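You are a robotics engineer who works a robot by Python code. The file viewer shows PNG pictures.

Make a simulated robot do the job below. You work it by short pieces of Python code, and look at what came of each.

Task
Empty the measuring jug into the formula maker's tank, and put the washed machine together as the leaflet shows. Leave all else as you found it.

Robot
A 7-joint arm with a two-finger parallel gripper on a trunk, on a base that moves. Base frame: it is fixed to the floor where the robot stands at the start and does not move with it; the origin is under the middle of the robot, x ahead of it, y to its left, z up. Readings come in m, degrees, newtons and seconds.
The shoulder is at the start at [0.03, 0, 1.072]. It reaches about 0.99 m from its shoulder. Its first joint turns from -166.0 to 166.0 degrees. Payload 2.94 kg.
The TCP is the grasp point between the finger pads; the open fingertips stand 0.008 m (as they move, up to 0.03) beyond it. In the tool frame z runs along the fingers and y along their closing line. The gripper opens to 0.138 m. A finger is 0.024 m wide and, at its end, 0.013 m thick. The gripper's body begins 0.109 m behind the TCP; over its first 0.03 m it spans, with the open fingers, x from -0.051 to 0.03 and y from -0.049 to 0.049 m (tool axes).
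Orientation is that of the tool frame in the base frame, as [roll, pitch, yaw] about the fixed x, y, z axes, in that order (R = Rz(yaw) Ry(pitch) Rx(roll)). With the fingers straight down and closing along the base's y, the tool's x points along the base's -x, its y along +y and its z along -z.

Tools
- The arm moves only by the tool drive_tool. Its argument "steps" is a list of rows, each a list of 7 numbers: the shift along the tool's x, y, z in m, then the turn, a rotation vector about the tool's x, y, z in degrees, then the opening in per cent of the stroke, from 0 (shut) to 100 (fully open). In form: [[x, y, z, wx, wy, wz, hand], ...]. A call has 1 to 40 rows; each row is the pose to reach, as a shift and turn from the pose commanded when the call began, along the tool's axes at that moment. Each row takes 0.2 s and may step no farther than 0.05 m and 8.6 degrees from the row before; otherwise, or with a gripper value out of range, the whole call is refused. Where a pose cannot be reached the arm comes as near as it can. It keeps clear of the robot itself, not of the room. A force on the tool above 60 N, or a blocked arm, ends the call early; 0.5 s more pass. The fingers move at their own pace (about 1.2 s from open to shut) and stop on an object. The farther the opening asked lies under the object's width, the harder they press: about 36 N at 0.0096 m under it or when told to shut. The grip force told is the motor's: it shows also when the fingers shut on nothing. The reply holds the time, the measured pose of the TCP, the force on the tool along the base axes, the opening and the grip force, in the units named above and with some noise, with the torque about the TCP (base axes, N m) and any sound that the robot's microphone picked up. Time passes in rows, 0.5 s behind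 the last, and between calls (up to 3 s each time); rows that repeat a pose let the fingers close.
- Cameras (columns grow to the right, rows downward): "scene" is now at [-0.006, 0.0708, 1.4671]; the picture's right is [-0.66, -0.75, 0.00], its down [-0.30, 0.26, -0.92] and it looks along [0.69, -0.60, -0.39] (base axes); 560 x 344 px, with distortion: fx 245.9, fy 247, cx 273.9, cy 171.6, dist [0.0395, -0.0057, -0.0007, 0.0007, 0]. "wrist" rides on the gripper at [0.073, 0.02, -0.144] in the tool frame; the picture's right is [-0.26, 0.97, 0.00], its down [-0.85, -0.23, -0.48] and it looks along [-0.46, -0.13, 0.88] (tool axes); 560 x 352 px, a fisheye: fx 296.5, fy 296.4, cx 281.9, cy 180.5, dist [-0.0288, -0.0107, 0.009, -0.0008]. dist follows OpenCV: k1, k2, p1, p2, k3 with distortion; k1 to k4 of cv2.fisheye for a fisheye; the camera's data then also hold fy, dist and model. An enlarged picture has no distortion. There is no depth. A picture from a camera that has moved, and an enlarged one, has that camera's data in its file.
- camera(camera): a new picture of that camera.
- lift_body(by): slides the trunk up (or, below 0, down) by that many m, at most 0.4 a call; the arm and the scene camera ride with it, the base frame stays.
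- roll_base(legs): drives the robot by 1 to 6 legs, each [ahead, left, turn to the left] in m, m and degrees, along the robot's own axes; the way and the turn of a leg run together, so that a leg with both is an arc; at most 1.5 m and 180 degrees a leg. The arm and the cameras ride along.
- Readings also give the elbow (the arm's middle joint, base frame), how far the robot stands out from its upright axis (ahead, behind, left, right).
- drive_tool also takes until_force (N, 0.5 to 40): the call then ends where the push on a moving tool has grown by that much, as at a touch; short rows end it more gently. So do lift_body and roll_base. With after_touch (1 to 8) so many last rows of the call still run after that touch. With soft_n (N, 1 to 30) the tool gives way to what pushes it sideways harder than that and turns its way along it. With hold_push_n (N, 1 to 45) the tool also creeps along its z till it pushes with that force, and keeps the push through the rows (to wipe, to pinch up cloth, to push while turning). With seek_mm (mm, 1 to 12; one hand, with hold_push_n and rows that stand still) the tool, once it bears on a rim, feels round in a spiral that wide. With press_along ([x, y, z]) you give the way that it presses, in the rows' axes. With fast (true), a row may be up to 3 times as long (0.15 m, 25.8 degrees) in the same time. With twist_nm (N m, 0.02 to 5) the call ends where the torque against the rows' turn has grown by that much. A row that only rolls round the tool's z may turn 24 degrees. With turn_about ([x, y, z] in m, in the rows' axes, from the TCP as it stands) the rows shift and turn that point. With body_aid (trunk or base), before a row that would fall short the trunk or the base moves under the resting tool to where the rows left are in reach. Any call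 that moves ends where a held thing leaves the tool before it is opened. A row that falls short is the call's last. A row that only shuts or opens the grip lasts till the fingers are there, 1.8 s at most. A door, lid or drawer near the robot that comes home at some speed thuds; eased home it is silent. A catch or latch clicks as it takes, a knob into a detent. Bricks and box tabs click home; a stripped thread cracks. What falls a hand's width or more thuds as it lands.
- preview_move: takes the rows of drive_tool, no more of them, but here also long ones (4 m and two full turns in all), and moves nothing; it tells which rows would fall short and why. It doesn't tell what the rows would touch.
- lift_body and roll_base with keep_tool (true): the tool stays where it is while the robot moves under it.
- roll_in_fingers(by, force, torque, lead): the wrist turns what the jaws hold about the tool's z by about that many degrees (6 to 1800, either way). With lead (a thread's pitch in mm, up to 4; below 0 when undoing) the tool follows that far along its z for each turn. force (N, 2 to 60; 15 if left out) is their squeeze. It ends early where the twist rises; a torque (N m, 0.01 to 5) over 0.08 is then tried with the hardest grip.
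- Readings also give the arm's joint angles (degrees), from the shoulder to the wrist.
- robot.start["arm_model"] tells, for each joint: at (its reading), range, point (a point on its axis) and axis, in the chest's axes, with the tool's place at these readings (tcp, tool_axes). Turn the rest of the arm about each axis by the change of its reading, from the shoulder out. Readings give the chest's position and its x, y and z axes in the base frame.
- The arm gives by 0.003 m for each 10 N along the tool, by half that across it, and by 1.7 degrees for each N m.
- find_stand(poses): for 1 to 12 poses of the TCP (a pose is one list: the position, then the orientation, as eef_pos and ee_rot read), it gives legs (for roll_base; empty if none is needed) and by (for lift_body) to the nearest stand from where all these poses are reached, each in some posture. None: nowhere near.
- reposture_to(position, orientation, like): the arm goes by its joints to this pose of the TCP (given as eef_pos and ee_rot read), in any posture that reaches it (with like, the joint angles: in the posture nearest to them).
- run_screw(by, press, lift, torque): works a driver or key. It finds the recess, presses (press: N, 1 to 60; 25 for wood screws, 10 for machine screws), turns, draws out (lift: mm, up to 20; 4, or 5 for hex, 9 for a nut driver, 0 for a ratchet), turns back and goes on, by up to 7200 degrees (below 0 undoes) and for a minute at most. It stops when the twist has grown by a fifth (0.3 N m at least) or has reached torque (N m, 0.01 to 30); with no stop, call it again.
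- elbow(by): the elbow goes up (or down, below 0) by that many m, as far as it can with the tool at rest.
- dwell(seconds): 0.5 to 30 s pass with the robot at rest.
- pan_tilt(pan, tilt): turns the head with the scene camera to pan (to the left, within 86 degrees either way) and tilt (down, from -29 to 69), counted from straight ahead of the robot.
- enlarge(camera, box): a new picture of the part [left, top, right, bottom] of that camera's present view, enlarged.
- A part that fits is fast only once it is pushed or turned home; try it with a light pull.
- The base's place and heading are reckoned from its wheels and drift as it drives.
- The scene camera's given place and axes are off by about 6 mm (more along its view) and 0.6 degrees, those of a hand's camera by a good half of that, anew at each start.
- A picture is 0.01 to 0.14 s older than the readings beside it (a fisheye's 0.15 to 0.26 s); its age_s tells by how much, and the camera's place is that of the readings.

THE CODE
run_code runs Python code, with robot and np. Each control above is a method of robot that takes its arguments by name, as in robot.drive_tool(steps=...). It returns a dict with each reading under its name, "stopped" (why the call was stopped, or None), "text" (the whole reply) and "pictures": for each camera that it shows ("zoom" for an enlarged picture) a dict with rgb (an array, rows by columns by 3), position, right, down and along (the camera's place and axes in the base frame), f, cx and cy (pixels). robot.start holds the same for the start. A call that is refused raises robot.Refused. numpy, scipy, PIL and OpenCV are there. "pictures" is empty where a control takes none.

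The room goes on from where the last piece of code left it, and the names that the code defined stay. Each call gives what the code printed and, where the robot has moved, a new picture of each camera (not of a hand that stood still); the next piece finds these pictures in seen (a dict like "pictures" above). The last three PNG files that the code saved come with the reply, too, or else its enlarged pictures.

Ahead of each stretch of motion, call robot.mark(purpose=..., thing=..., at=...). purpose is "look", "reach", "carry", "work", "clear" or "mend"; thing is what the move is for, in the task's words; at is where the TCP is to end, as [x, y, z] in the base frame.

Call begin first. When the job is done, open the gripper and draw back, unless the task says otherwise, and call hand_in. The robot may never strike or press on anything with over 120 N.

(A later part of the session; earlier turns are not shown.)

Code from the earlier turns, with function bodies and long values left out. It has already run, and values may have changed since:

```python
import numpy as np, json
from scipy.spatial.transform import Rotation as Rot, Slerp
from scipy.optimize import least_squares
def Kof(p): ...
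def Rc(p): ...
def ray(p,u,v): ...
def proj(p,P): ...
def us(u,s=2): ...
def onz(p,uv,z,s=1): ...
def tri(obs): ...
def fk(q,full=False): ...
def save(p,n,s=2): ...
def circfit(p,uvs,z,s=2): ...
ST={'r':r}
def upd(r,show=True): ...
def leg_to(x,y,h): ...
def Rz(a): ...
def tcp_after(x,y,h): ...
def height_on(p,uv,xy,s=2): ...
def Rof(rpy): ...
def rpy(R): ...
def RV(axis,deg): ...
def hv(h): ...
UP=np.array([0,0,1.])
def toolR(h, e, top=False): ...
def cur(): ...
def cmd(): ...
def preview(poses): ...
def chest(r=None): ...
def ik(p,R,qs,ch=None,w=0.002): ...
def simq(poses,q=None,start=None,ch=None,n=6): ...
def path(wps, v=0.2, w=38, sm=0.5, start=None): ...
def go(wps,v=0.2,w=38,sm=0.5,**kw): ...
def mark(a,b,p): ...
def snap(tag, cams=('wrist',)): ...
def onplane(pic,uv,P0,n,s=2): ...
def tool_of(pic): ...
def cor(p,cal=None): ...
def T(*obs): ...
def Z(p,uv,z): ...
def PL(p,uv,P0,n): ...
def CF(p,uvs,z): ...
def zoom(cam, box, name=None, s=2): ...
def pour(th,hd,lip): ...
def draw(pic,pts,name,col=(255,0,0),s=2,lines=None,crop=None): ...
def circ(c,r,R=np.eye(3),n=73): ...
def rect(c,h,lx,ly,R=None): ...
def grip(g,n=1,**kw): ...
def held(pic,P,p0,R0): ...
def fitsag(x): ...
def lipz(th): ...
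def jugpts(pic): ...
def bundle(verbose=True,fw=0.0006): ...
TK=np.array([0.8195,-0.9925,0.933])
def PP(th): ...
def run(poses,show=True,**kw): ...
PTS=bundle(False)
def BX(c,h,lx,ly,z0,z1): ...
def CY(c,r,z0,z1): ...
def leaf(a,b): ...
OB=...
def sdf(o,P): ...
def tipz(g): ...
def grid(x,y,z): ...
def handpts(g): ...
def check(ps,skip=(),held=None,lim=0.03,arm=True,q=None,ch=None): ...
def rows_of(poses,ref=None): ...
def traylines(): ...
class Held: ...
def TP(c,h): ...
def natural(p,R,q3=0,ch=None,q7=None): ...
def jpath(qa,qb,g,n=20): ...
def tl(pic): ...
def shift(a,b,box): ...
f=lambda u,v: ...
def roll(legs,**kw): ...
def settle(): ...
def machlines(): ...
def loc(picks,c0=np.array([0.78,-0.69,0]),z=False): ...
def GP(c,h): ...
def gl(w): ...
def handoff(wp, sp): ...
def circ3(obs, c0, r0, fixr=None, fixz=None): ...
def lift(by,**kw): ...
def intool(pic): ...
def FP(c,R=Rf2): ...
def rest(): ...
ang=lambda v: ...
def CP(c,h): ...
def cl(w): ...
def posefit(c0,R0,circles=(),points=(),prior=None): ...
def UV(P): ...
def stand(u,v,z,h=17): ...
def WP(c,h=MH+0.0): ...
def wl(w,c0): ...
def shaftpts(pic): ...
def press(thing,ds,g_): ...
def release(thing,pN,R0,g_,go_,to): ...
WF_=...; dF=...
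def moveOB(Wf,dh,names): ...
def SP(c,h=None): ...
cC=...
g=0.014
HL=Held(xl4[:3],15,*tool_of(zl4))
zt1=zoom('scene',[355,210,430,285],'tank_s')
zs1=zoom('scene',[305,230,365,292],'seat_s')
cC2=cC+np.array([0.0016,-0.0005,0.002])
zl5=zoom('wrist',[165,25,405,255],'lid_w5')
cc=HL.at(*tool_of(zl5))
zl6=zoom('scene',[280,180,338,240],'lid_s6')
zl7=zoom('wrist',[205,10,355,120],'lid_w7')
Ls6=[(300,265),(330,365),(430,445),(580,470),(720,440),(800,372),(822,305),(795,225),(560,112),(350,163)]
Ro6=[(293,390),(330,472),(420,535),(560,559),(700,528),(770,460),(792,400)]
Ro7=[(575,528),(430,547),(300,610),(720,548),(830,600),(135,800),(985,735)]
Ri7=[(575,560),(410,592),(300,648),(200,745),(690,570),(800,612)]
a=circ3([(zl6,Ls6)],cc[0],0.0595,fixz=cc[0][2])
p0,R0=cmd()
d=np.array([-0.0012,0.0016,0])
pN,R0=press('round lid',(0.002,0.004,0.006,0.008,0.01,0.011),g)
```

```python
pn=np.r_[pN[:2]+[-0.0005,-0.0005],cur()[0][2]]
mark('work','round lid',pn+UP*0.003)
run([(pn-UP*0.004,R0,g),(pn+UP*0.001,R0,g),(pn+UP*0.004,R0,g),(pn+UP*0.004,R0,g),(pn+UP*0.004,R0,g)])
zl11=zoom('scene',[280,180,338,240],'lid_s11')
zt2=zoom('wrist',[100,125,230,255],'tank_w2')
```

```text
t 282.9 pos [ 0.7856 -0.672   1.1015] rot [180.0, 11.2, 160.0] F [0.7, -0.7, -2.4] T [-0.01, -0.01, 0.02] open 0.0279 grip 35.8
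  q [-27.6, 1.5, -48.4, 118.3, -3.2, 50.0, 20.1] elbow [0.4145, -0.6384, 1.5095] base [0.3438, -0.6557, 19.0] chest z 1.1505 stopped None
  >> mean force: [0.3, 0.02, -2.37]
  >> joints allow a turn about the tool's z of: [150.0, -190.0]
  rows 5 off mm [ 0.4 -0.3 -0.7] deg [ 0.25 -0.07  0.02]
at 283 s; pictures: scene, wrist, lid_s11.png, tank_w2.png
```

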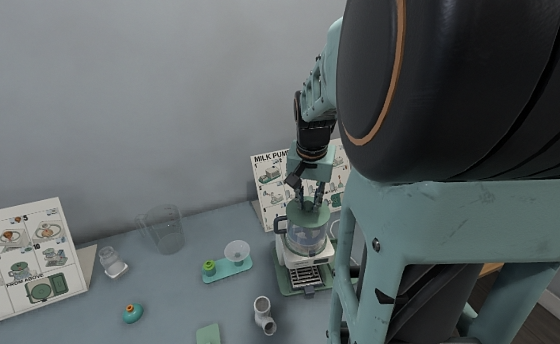

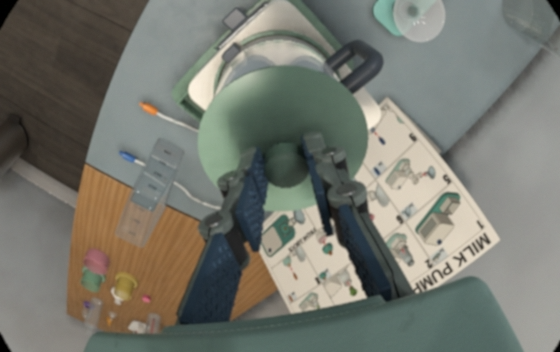

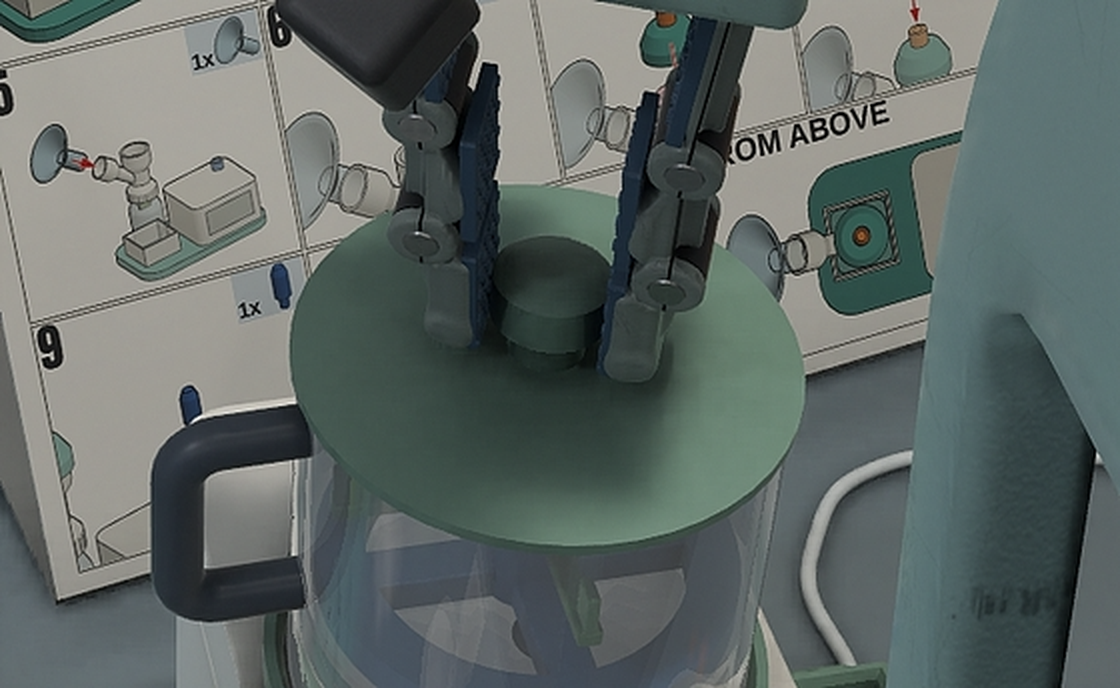

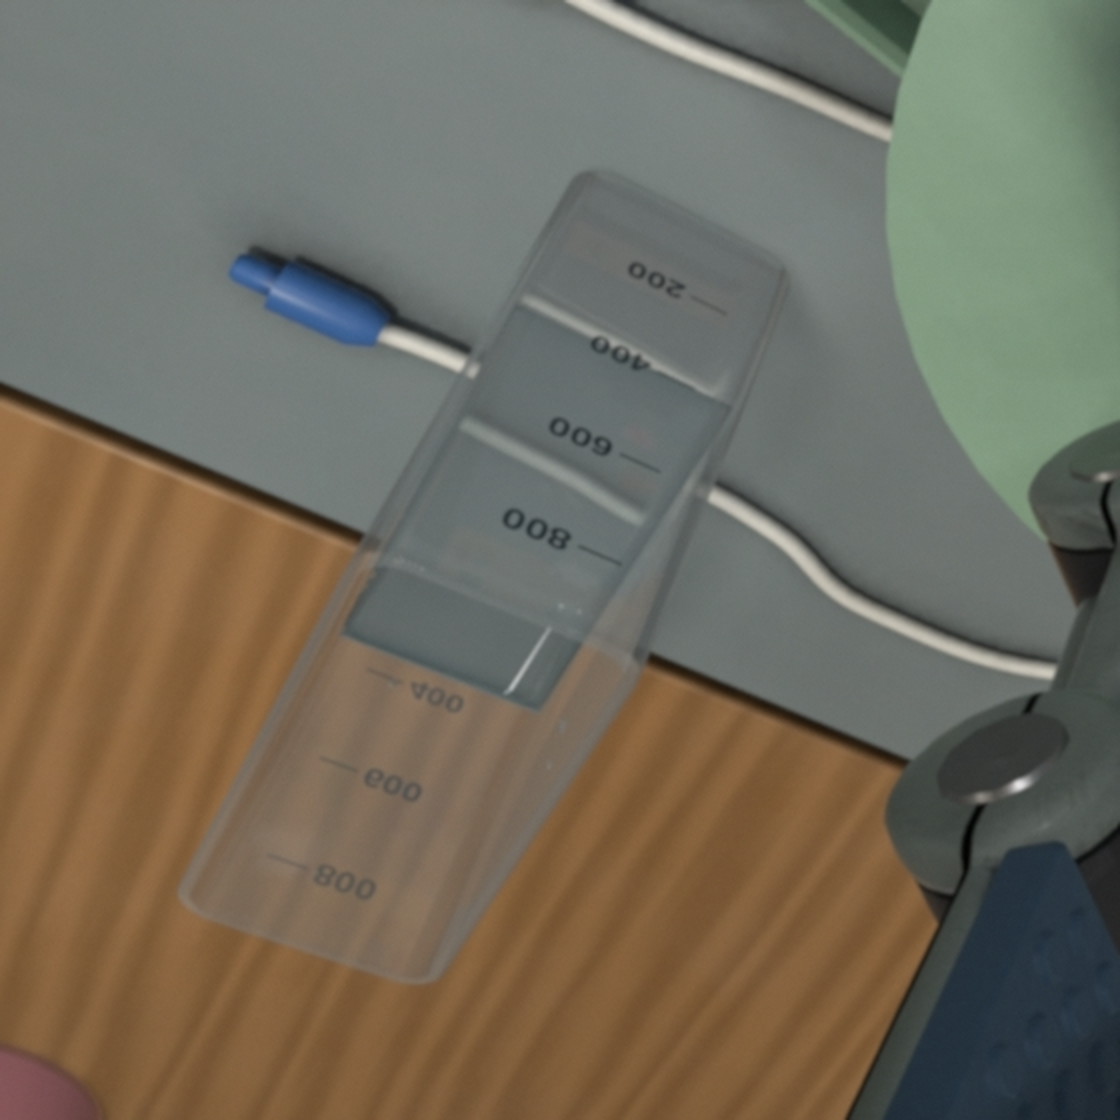

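```python
for n,a_,b_ in (('t8',(432,247),(579,547)),('t2',(372,415),(692,297)),('f8',(757,171),(307,869))):
    print(n,T((zt1,a_),(zt2,b_)),WF_(PTS[n]))
# seat corners from the scene picture
zS=0.819
S={n:Z(zs1,uv,zS) for n,uv in dict(FLo=(551,512),FRo=(779,472),BRo=(586,88),FLi=(556,503),FRi=(767,467),BRi=(581,95)).items()}
for k,v in S.items(): print(k,v)
print('w',np.linalg.norm(S['FLo']-S['FRo']),np.linalg.norm(S['FLi']-S['FRi']),'l',np.linalg.norm(S['BRo']-S['FRo']),np.linalg.norm(S['BRi']-S['FRi']),'h',ang(S['BRo']-S['FRo']),ang(S['FLo']-S['FRo'])-90)
print(WF_(PTS['sFL']),WF_(PTS['sFR']))
sC=(S['FLo']+S['BRo'])/2;print('seat centre',sC)
TKc=WF_(TK);print(TKc)
draw(zt1,None,'a1',lines=[rect(TKc,-72+dF,0.128,0.055),rect(TKc-UP*0.15,-72+dF,0.128,0.055)])
draw(zt2,None,'a2',lines=[rect(TKc,-72+dF,0.128,0.055),rect(TKc-UP*0.15,-72+dF,0.128,0.055)])
```

```text
t8 (array([ 0.8206, -0.915 ,  0.9059]), [0.0012, 0.0012]) [ 0.8096 -0.9166  0.9102]
t2 (array([ 0.8206, -0.9147,  0.8123]), [0.0017, 0.0017]) [ 0.8085 -0.9162  0.8175]
f8 (array([ 0.8479, -1.0454,  0.9052]), [0.001, 0.001]) [ 0.8535 -1.0405  0.9096]
FLo [ 0.7486 -0.7684  0.819 ]
FRo [ 0.7569 -0.836   0.819 ]
BRo [ 0.895  -0.8179  0.819 ]
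FLi [ 0.7512 -0.7705  0.819 ]
FRi [ 0.7586 -0.8331  0.819 ]
BRi [ 0.8923 -0.8155  0.819 ]
w 0.06812820417256646 0.06306253540430728 l 0.13936393612618597 0.1348903950187089 h 7.486347678446311 6.990149239895047
[ 0.745  -0.7681  0.8201] [ 0.7542 -0.8358  0.8175]
seat centre [ 0.8218 -0.7931  0.819 ]
[ 0.8308 -0.9791  0.933 ]
at 283 s; pictures: a1.png, a2.png
```

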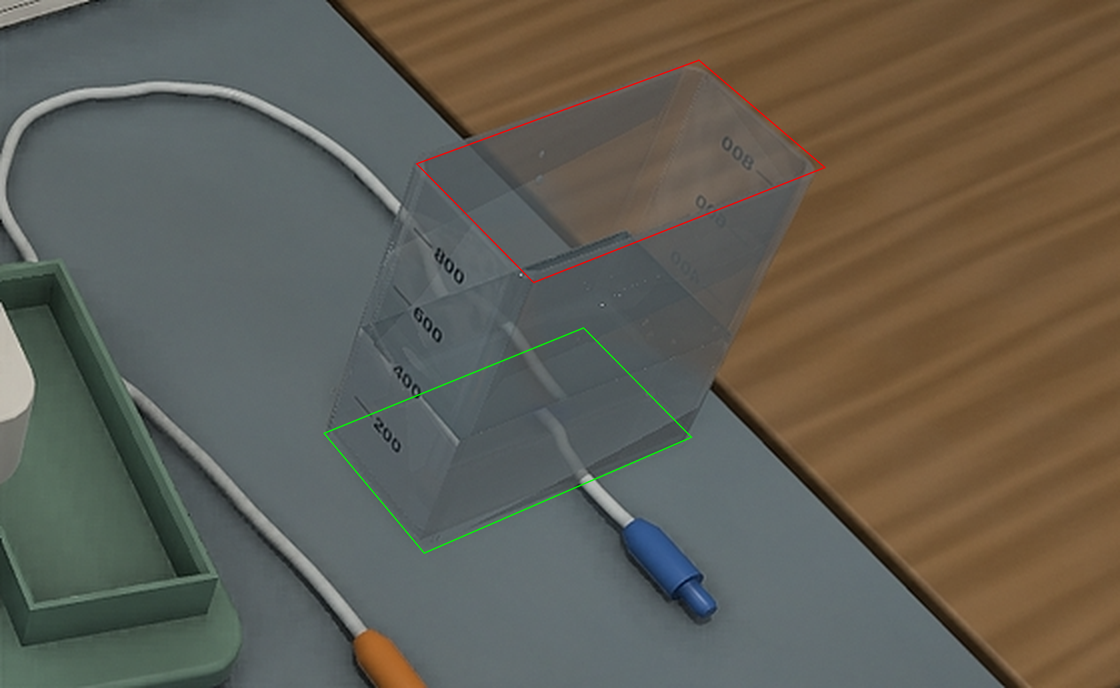

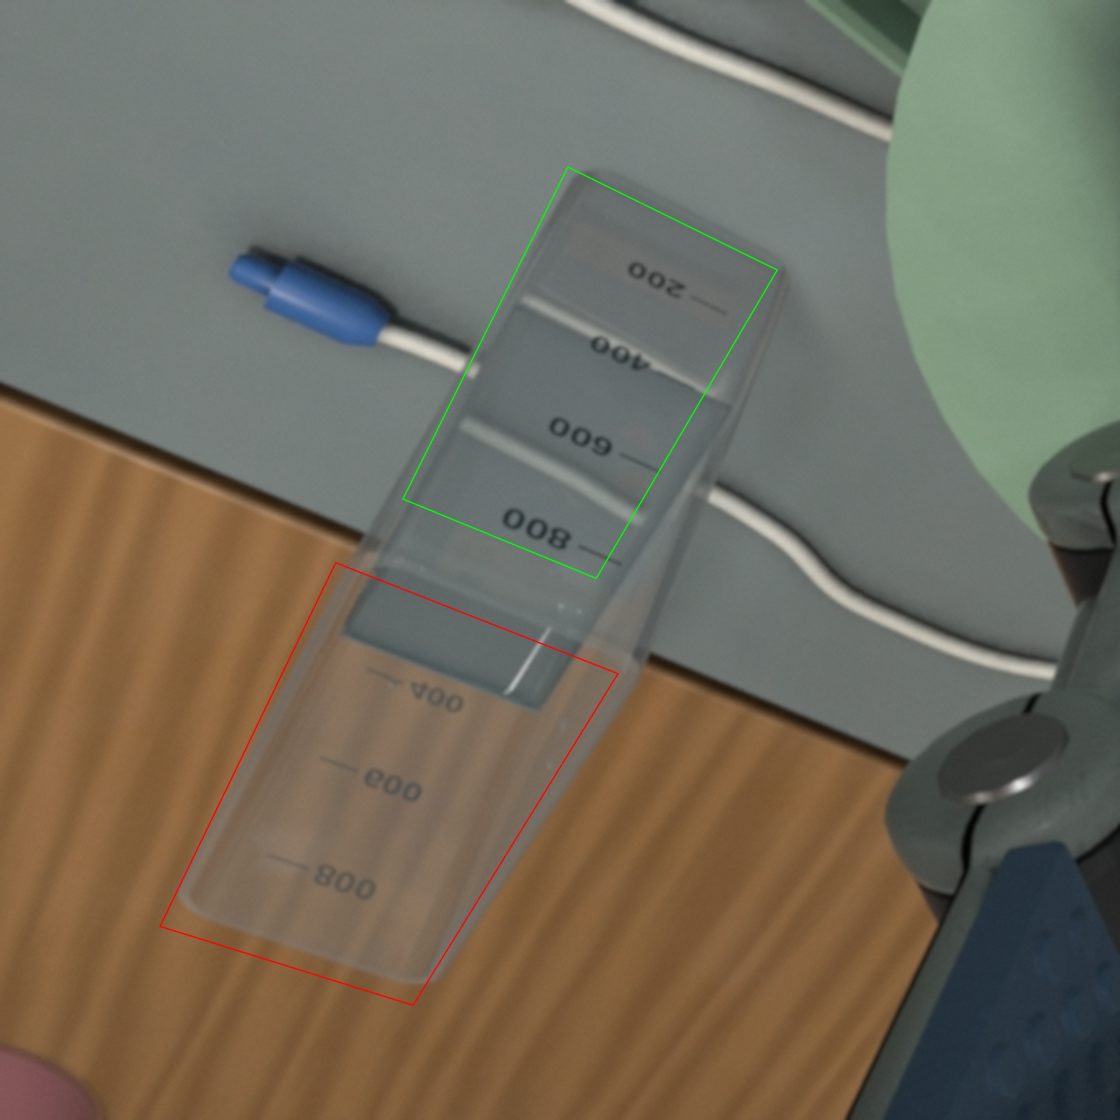

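```python
OB['cont']=('c',np.array([0.7911,-0.6737,1.005]),0.0595,0.054)
OB['knob']=('c',np.array([0.7911,-0.6737,1.07]),0.014,0.014)
OB['ring']=('c',np.array([0.7911,-0.6737,0.955]),0.064,0.0045)
h_=OB['head'];OB['head']=('b',np.r_[h_[1][:2],0.934],h_[2],np.array([0.0775,0.07,0.017]))
TKc=np.array([0.8342,-0.9802,0.930]);TH=-71
RT=toolR(TH,83)
tipd=0.024
pT=TKc-UP*0.012+RT[:,2]*(tipd-0.012-0.0295)
HT=Held(TKc,TH,pT,RT)
TP=grid(np.linspace(-.065,.065,7),[-.028,0,.028],np.linspace(-.15,0,7))
sT=np.r_[sC[:2]-[0.0015,0],0.7985+0.15]
pS,RS=HT.tool(sT,7.3)
print(pT,pS)
q_=check([(pT,RT,0.08)],skip=('tank',))
check([(pS,RS,0.056)],skip=('tank',),q=q_)
check([(pS+UP*z_,RS,0.064) for z_ in np.linspace(0,0.15,10)],skip=('tank',),q=q_)
ST0=ST['g'];ST['g']=0.045
wps=[(pn+UP*0.035,R0,0.05,0.1),(np.array([0.80,-0.82,1.12]),toolR(-45,81),0.085),(pT+UP*0.07,RT,0.085),(pT+UP*0.05,RT,0.085,0.1)]
ps=path(wps,start=(pn,R0));ST['g']=ST0
check(ps[2:],lim=0.05)
```

```text
[ 0.8335 -0.9782  0.9354] [ 0.8182 -0.7934  0.9539]
rows 1 near {}
  ik err 0.0 q end [ 28.  45. -36.  92.  28.  47.  17.] min [ 28.  45. -36.  92.  28.  47.  17.] max [ 28.  45. -36.  92.  28.  47.  17.]
rows 1 near {'col': (0.005, 0), 'head': (0.0016, 0), 'cont': (0.0107, 0), 'ring': (0.0062, 0)}
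  ik err 0.0 q end [ 28.  25. -14. 114.  15.  36. -40.] min [ 28.  25. -14. 114.  15.  36. -40.] max [ 28.  25. -14. 114.  15.  36. -40.]
rows 10 near {'col': (0.0056, 0), 'head': (0.0022, 0), 'cont': (0.0067, 0), 'ring': (0.0022, 0)}
  ik err 0.0 q end [ 25.  13. -17. 104.   8.  58. -33.] min [ 25.  13. -17. 104.   8.  36. -40.] max [ 28.  25. -14. 114.  15.  58. -33.]
rows 12 near {'cont': (0.0354, 0), 'knob': (0.0106, 0), 'tank': (0.0279, 11)}
  ik err 0.0 q end [ 22.  44. -47.  90.  33.  55.  14.] min [-27.  -0. -55.  90.  -5.  55.  11.] max [ 22.  44. -47. 115.  33.  57.  22.]
at 283 s; pictures: none, as the robot has not moved
```

```python
mx_,my_=hv(7.3),hv(97.3)
for uv in [(470,38),(500,100),(530,168),(551,215)]:
    P=Z(zs1,uv,0.951);print(P,(P-sC)@mx_,(P-sC)@my_,(P-cC)@my_)
for uv in [(180,372),(215,408),(250,443)]:
    P=Z(zl5,uv,0.953);print(P,(P-sC)@mx_,(P-sC)@my_,(P-cC)@my_)
print(Z(zl5,(118,413),0.821),S['FRo'])
print((cC-sC)@mx_,(cC-sC)@my_)
```

```text
[ 0.8065 -0.7429  0.951 ] -0.008826286285858055 0.05174713100075339 -0.07065072344933306
[ 0.7854 -0.7459  0.951 ] -0.03012742709628639 0.051427834643281156 -0.07097001980680528
[ 0.7634 -0.7484  0.951 ] -0.05225616485471798 0.051824649804038295 -0.07057320464604815
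[ 0.7488 -0.75    0.951 ] -0.06693990533765456 0.05202223390663155 -0.07037562054345489
[ 0.7388 -0.7457  0.953 ] -0.07626613339521539 0.05760667598962819 -0.06479117846045825
[ 0.7509 -0.7454  0.953 ] -0.06422969268852886 0.05634714019367375 -0.0660507142564127
[ 0.7634 -0.7449  0.953 ] -0.05184014633606552 0.05525575556374934 -0.0671420988863371
[ 0.755  -0.8313  0.821 ] [ 0.7569 -0.836   0.819 ]
-0.015282736134515047 0.12239785445008644
at 283 s; pictures: none, as the robot has not moved
```

```python
tipd=0.020
pT=TKc-UP*0.010+RT[:,2]*(tipd-0.010-0.0295)
mark('clear','round lid',pn+UP*0.035)
run([(pn+UP*0.001,R0,g),(pn-UP*0.001,R0,g),(pn-UP*0.001,R0,0.045)],show=True)
mark('reach','tank',pT)
wps=[(pn+UP*0.04,R0,0.05,0.1),(np.array([0.80,-0.82,1.125]),toolR(-45,81),0.085),(pT+UP*0.07,RT,0.085),(pT+UP*0.05,RT,0.085,0.1)]
go(wps)
zt3=zoom('wrist',[190,0,380,260],'tank_w3')
zm2=zoom('scene',[268,190,368,300],'mach_s2')
```

```text
t 283.9 pos [ 0.7848 -0.6721  1.0969] rot [-179.9, 11.2, 160.0] F [0.1, -1.1, -0.3] T [0.0, -0.01, 0.02] open 0.0449 grip 0.0
  q [-27.4, 1.9, -48.4, 118.9, -2.8, 49.2, 19.8] elbow [0.4181, -0.6373, 1.5087] base [0.3437, -0.6557, 19.0] chest z 1.1506 stopped None
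  >> joints allow a turn about the tool's z of: [150.0, -190.0]
  rows 3 off mm [-0.4 -0.4 -0.3] deg [ 0.16 -0.04 -0.  ]
t 287.2 pos [ 0.835  -0.9783  0.9891] rot [179.8, 6.7, 109.2] F [-0.6, 0.6, -0.6] T [-0.01, 0.0, 0.02] open 0.0839 grip 0.1
  q [21.1, 44.1, -48.1, 88.9, 34.0, 56.6, 12.8] elbow [0.6364, -0.6815, 1.3927] base [0.3437, -0.6557, 19.0] chest z 1.1504 stopped None
  >> joints allow a turn about the tool's z of: [180.0, -250.0]
  rows 15 off mm [ 1.6 -0.3 -0.3] deg [ 0.35 -0.09  0.22]
at 287 s; pictures: scene, wrist, tank_w3.png, mach_s2.png
```

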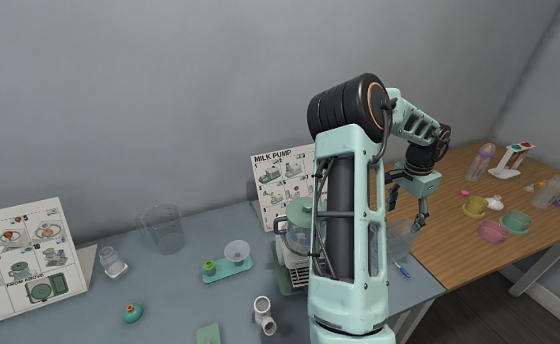

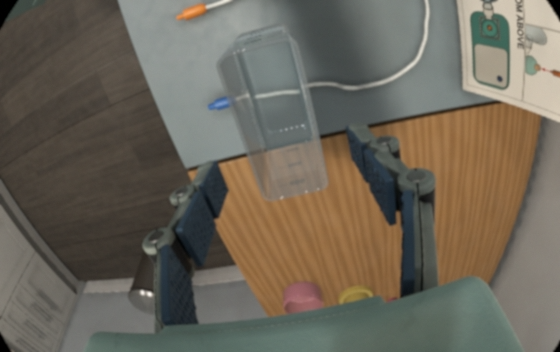

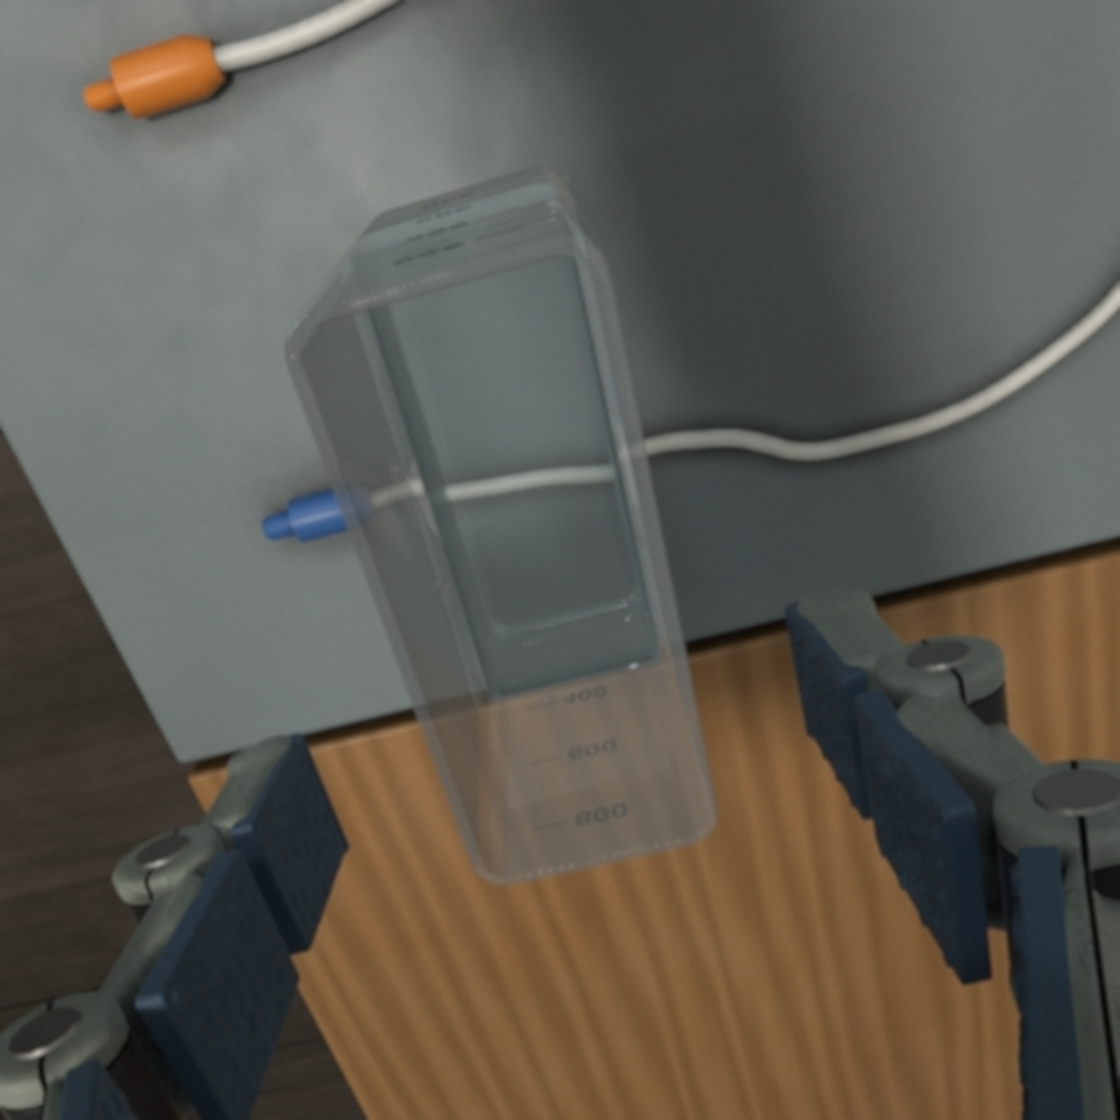

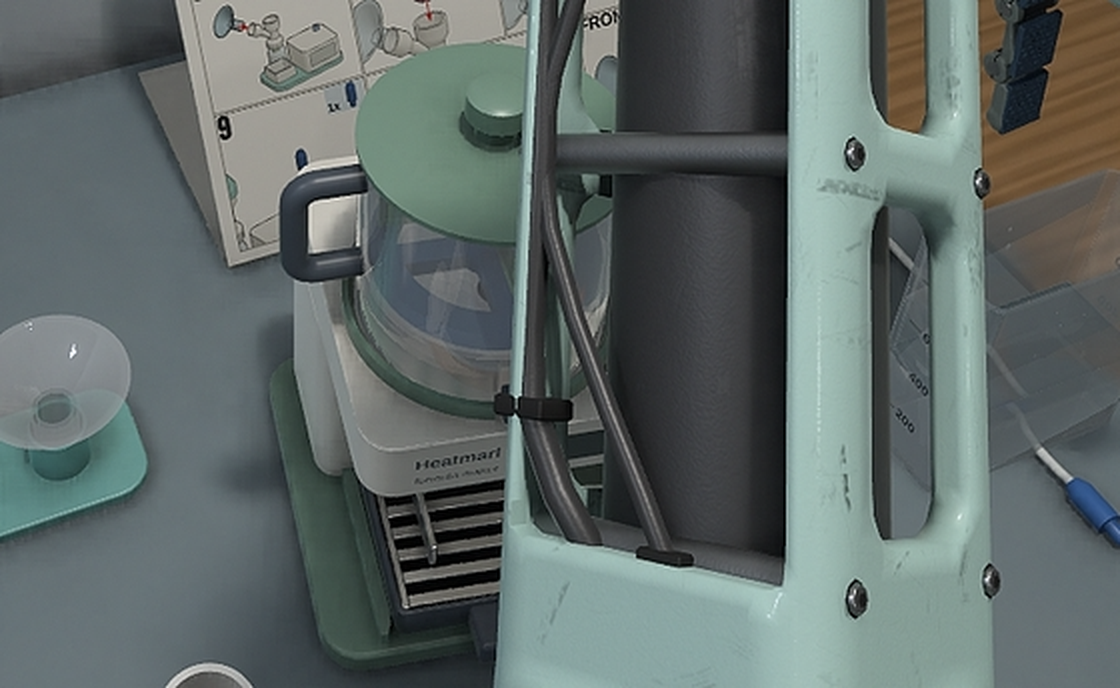

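```python
for uv in [(645,445),(370,497),(730,438)]:
    P=Z(zt3,uv,0.783);print(P,(P-TKc)@hv(TH),(P-TKc)@hv(TH+90))
zt4=zoom('scene',[380,235,425,282],'tank_s4')
zt5=zoom('wrist',[205,60,335,140],'tank_w5')
def boxfit(obs,c0,h0,L,W,free=(1,1,0,1,1,1),tilt=False):
    # obs: (pic,side,dz,[uv]) ; side: 'x+','x-','y+','y-' edge at dz under the top
    x0=np.r_[c0,h0,L,W,0,0];fr=np.array(list(free)+[tilt]*2,bool)
    def un(y):
        x=x0.copy();x[fr]=x0[fr]+y;return x,Rz(x[3])@Rot.from_rotvec(np.radians([x[6],x[7],0])).as_matrix()
    def f(y):
        x,R=un(y);out=[]
        for pic,side,dz,uvs in obs:
            s=1 if side[1]=='+' else -1;ax=0 if side[0]=='x' else 1
            P=x[:3]+R[:,ax]*s*x[4+ax]/2-R[:,2]*dz;e=R[:,1-ax];q=cor(pic)
            for uv in uvs:
                o,d=ray(q,*us(uv));n=np.cross(d,e);out.append((P-o)@n/np.linalg.norm(n))
        return np.array(out)
    s=least_squares(f,np.zeros(fr.sum()),x_scale=np.array([.001,.001,.001,.5,.001,.001,.5,.5])[fr]);x,R=un(s.x)
    print('box',np.round(x,4),'res mm',np.round(np.abs(s.fun).max()*1000,2));return x,R
ob3=[(zt3,'y-',0,[(292,380),(410,700),(470,862)]),(zt3,'y+',0,[(610,285),(645,445),(688,650),(716,808)]),(zt3,'x+',0,[(515,882),(600,864),(690,845)]),(zt3,'x-',0,[(350,300),(440,273),(560,240)])]
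xT,_=boxfit(ob3,TKc,TH,0.13,0.056)
ob1=[(zt1,'y+',0,[(440,150),(560,109),(675,68)]),(zt1,'x+',0,[(712,72),(808,158)]),(zt1,'y-',0,[(790,182),(700,215)])]
xT1,_=boxfit(ob3+ob1,TKc,TH,0.13,0.056,free=(1,1,1,1,1,1))
draw(zt3,None,'a2',lines=[rect(xT[:3],xT[3],xT[4],xT[5]),rect(xT[:3]-UP*0.15,xT[3],xT[4],xT[5])])
```

```text
[ 0.8738 -0.9799  0.783 ] 0.012585609835597015 0.0375505772918326
[ 0.7875 -1.001   0.783 ] 0.004448871444365461 -0.05096364207132454
[ 0.9003 -0.9763  0.783 ] 0.017808811821003155 0.06381944412391617
box [  0.8333  -0.9737   0.93   -72.0063   0.1265   0.0569   0.       0.    ] res mm 0.52
box [  0.8335  -0.9756   0.9288 -72.0115   0.1299   0.0567   0.       0.    ] res mm 3.69
at 287 s; pictures: tank_s4.png, tank_w5.png, a2.png
```

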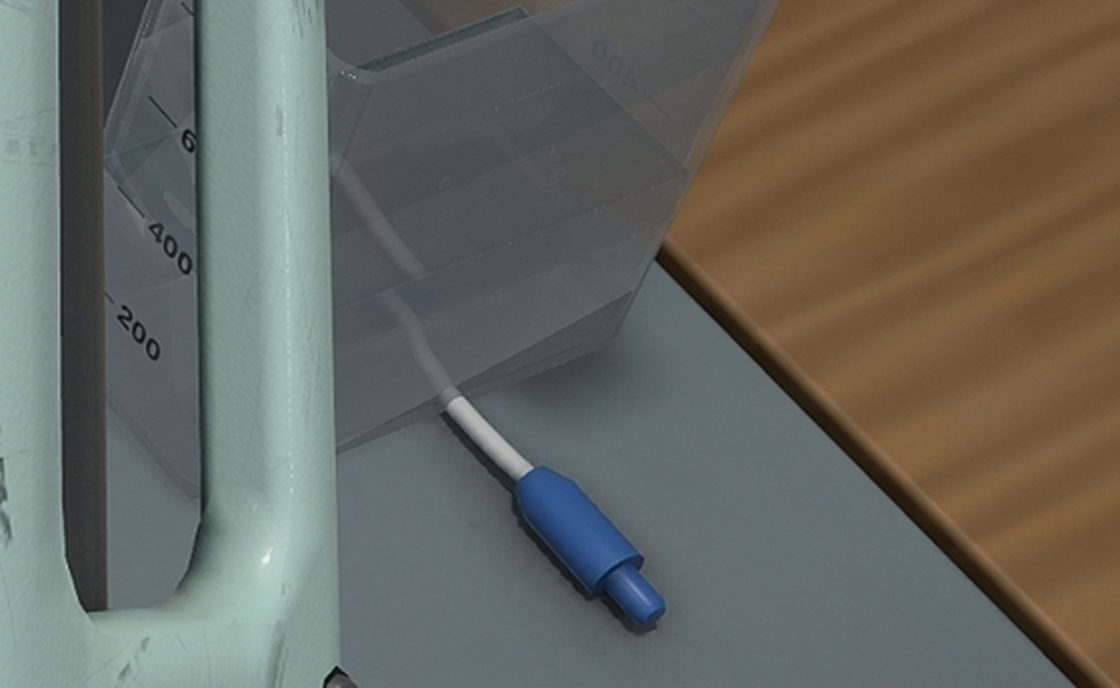

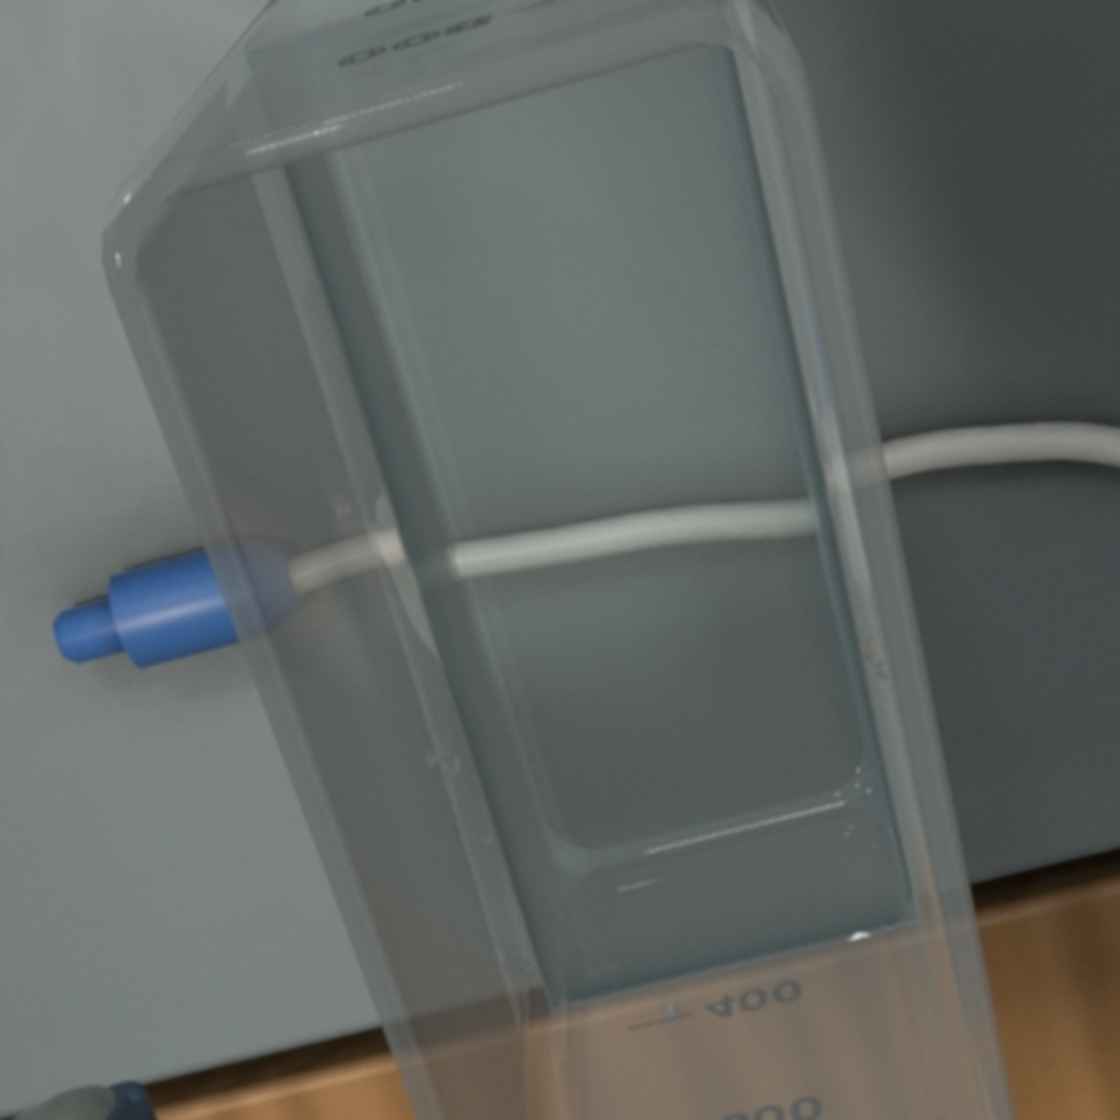

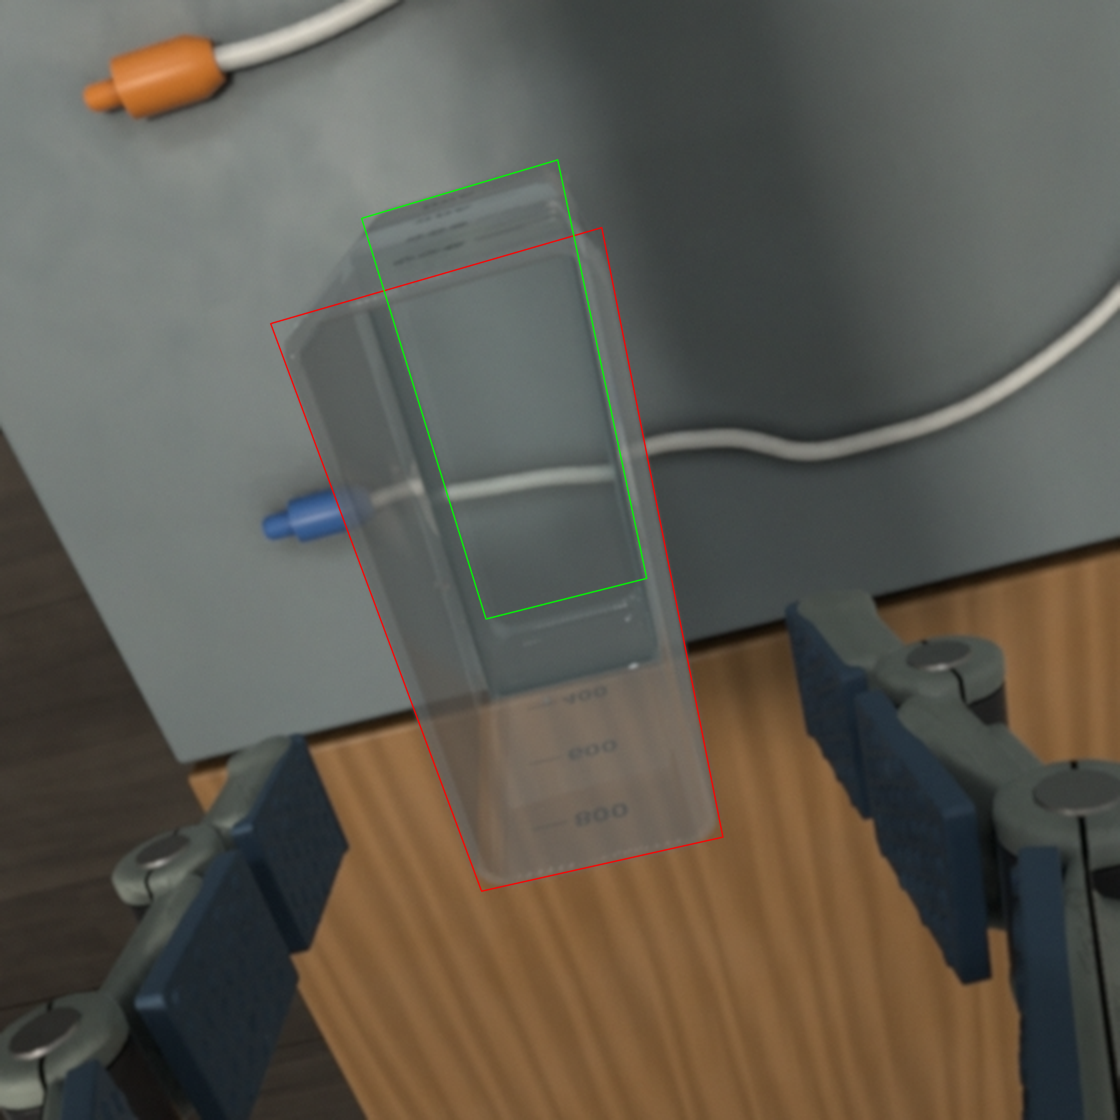

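```python
TKc=np.array([0.8334,-0.9750,0.9285]);TH=-72;RT=toolR(TH,83)
pT=TKc-UP*0.010+RT[:,2]*(tipd-0.010-0.0295)
off=cmd()[0]-tool_of(zt3)[0];print(off)
pTc=pT+off*0.7
mark('reach','tank',pT)
go([(pTc+UP*0.025,RT,0.08,0.08),(pTc,RT,0.074,0.08)],sm=0.3)
g=0.043;grip(g,1)
zt6=zoom('wrist',[170,0,400,270],'tank_w6')
```

```text
[-0.0031  0.0003  0.0014]
t 288.6 pos [ 0.8299 -0.9718  0.9377] rot [179.9, 6.7, 107.9] F [-1.1, -1.2, 0.4] T [-0.02, 0.01, -0.03] open 0.0751 grip 0.0
  q [21.9, 47.2, -45.2, 92.7, 37.0, 50.1, 12.2] elbow [0.6482, -0.6836, 1.3743] base [0.3437, -0.6557, 19.0] chest z 1.1504 stopped None
  >> joints allow a turn about the tool's z of: [180.0, -250.0]
  rows 5 off mm [-0.6  0.7 -1.1] deg [ 0.32 -0.   -0.09]
t 289.4 pos [ 0.8308 -0.972   0.9392] rot [179.8, 6.7, 107.9] F [-0.5, 0.0, 1.5] T [0.09, -0.03, 0.02] open 0.0579 grip 36.4
  q [21.8, 47.2, -45.2, 92.5, 36.9, 50.3, 12.3] elbow [0.6482, -0.6836, 1.3743] base [0.3438, -0.6557, 19.0] chest z 1.1504 stopped None
  >> mean force: [0.16, 0.09, 0.53]
  >> joints allow a turn about the tool's z of: [180.0, -250.0]
  rows 1 off mm [0.3 0.5 0.4] deg [ 0.35 -0.1  -0.08]
at 289 s; pictures: scene, wrist, tank_w6.png
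```

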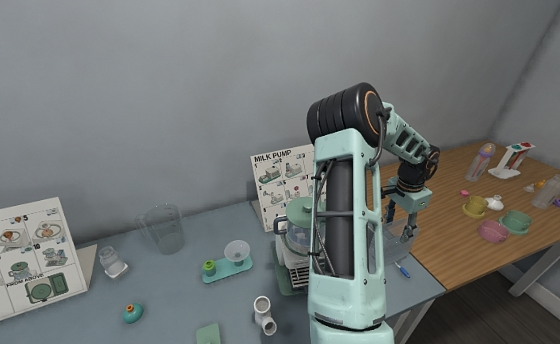

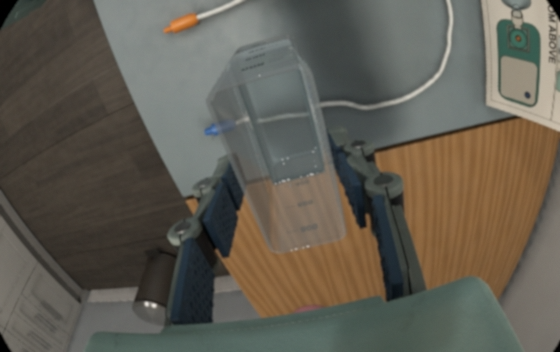

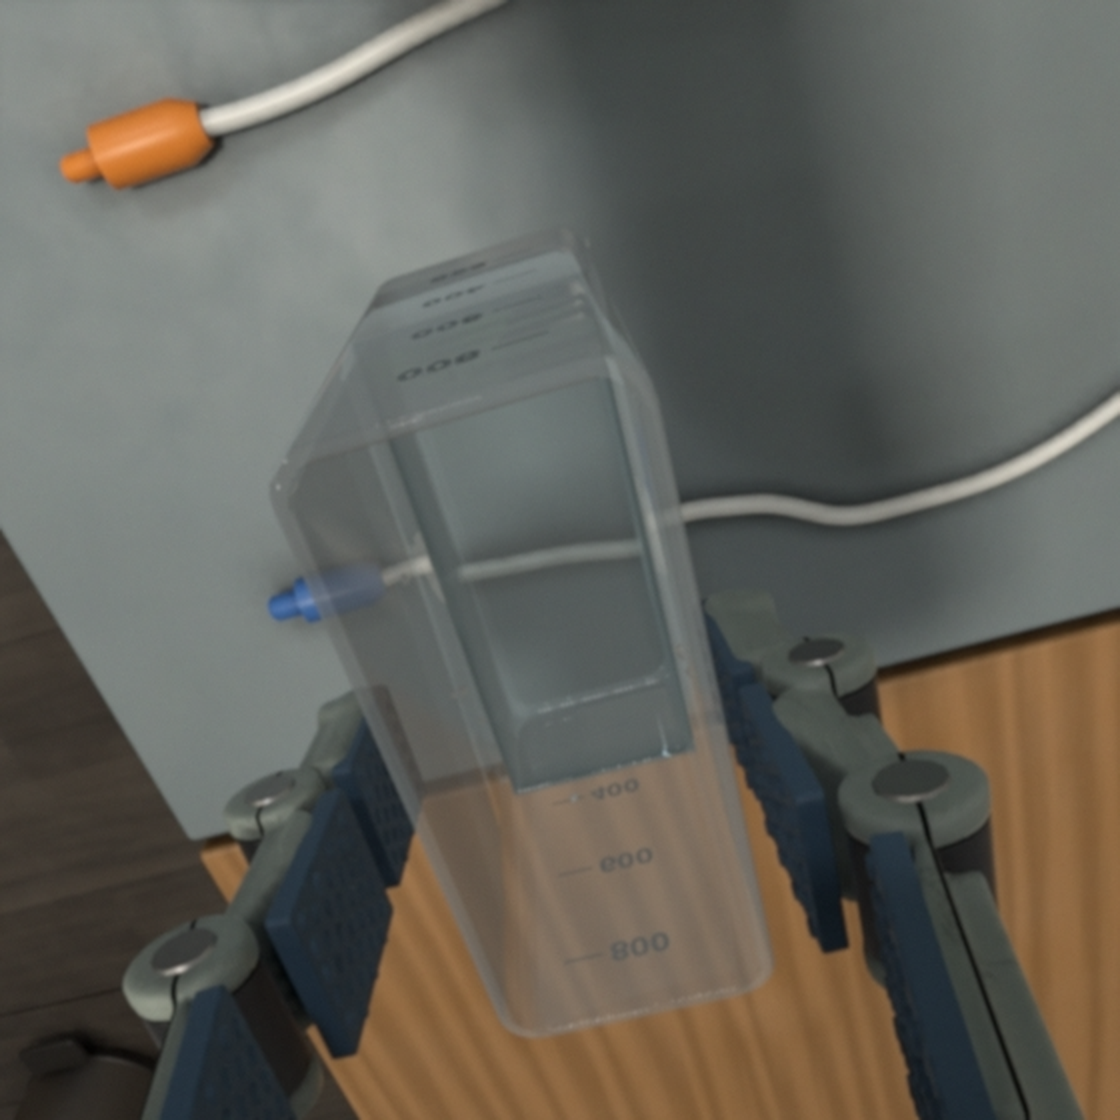

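```python
p0,R0=cmd()
mark('carry','tank',pS)
go([(p0+UP*0.03,R0,g,0.04)],sm=0.4)
zt7=zoom('scene',[380,235,425,282],'tank_s7')
zt8=zoom('wrist',[170,0,400,270],'tank_w8')
```

```text
t 290.9 pos [ 0.8305 -0.974   0.9671] rot [-179.9, 6.9, 107.8] F [0.4, 0.4, -5.2] T [0.07, 0.0, 0.0] open 0.0579 grip 35.5
  q [20.3, 45.4, -48.0, 91.5, 35.7, 53.7, 12.9] elbow [0.6457, -0.677, 1.3841] base [0.3438, -0.6557, 19.0] chest z 1.1505 stopped None
  >> joints allow a turn about the tool's z of: [180.0, -250.0]
  rows 6 off mm [-0.  -1.5 -1.7] deg [ 0.06  0.13 -0.21]
at 291 s; pictures: scene, wrist, tank_s7.png, tank_w8.png
```

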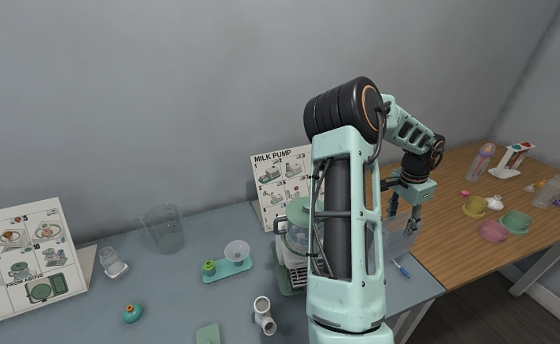

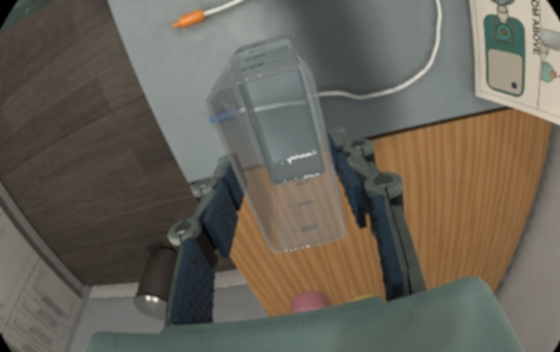

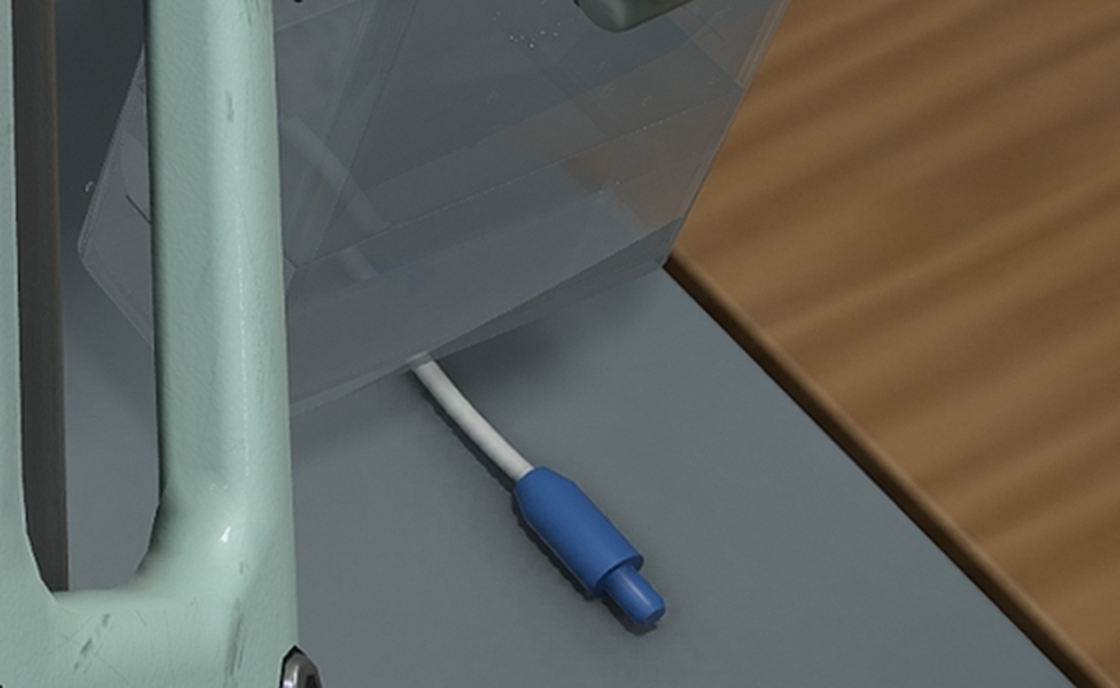

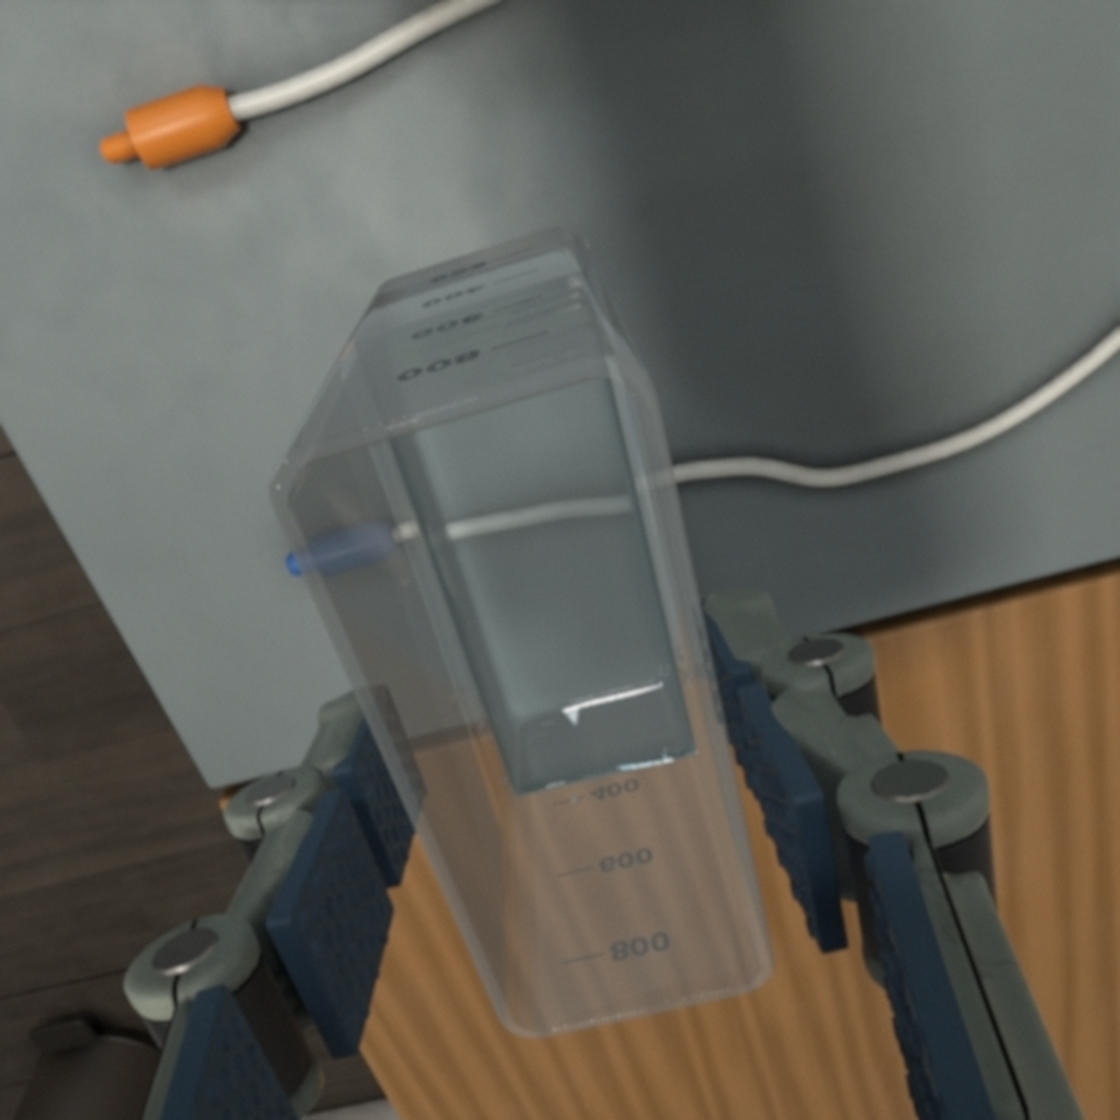

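```python
ob6=[(zt6,'y-',0,[(276,512),(340,660),(420,842),(497,1012)]),(zt6,'y+',0,[(660,405),(683,512),(745,825),(772,955)]),(zt6,'x+',0,[(545,1035),(640,1014),(745,992)]),(zt6,'x-',0,[(340,436),(470,392),(600,351)])]
x6,R6=boxfit(ob6,TKc,TH,0.13,0.058,free=(1,1,1,1,1,0))
print('in tool',tool_of(zt6)[1].T@(x6[:3]-tool_of(zt6)[0]))
x36,_=boxfit(ob6+ob3,TKc,TH,0.13,0.058,free=(1,1,1,1,1,1))
draw(zt6,None,'a2',lines=[rect(x6[:3],x6[3],x6[4],x6[5]),rect(x6[:3]-UP*0.15,x6[3],x6[4],x6[5])])
HT=Held(x6[:3],x6[3],*tool_of(zt6))
c_,R_=HT.at(*tool_of(zt8))
zt9=zoom('scene',[365,195,435,275],'tank_s9')
draw(zt9,None,'a1',lines=[rect(c_,0,x6[4],x6[5],R_),rect(c_-R_[:,2]*0.15,0,x6[4],x6[5],R_)])
```

```text
box [  0.832   -0.9759   0.9304 -72.1045   0.1296   0.058    0.       0.    ] res mm 0.51
in tool [-0.0038  0.      0.0094]
box [  0.8318  -0.9684   0.9418 -71.9885   0.1193   0.0536   0.       0.    ] res mm 1.28
at 291 s; pictures: a2.png, tank_s9.png, a1.png
```

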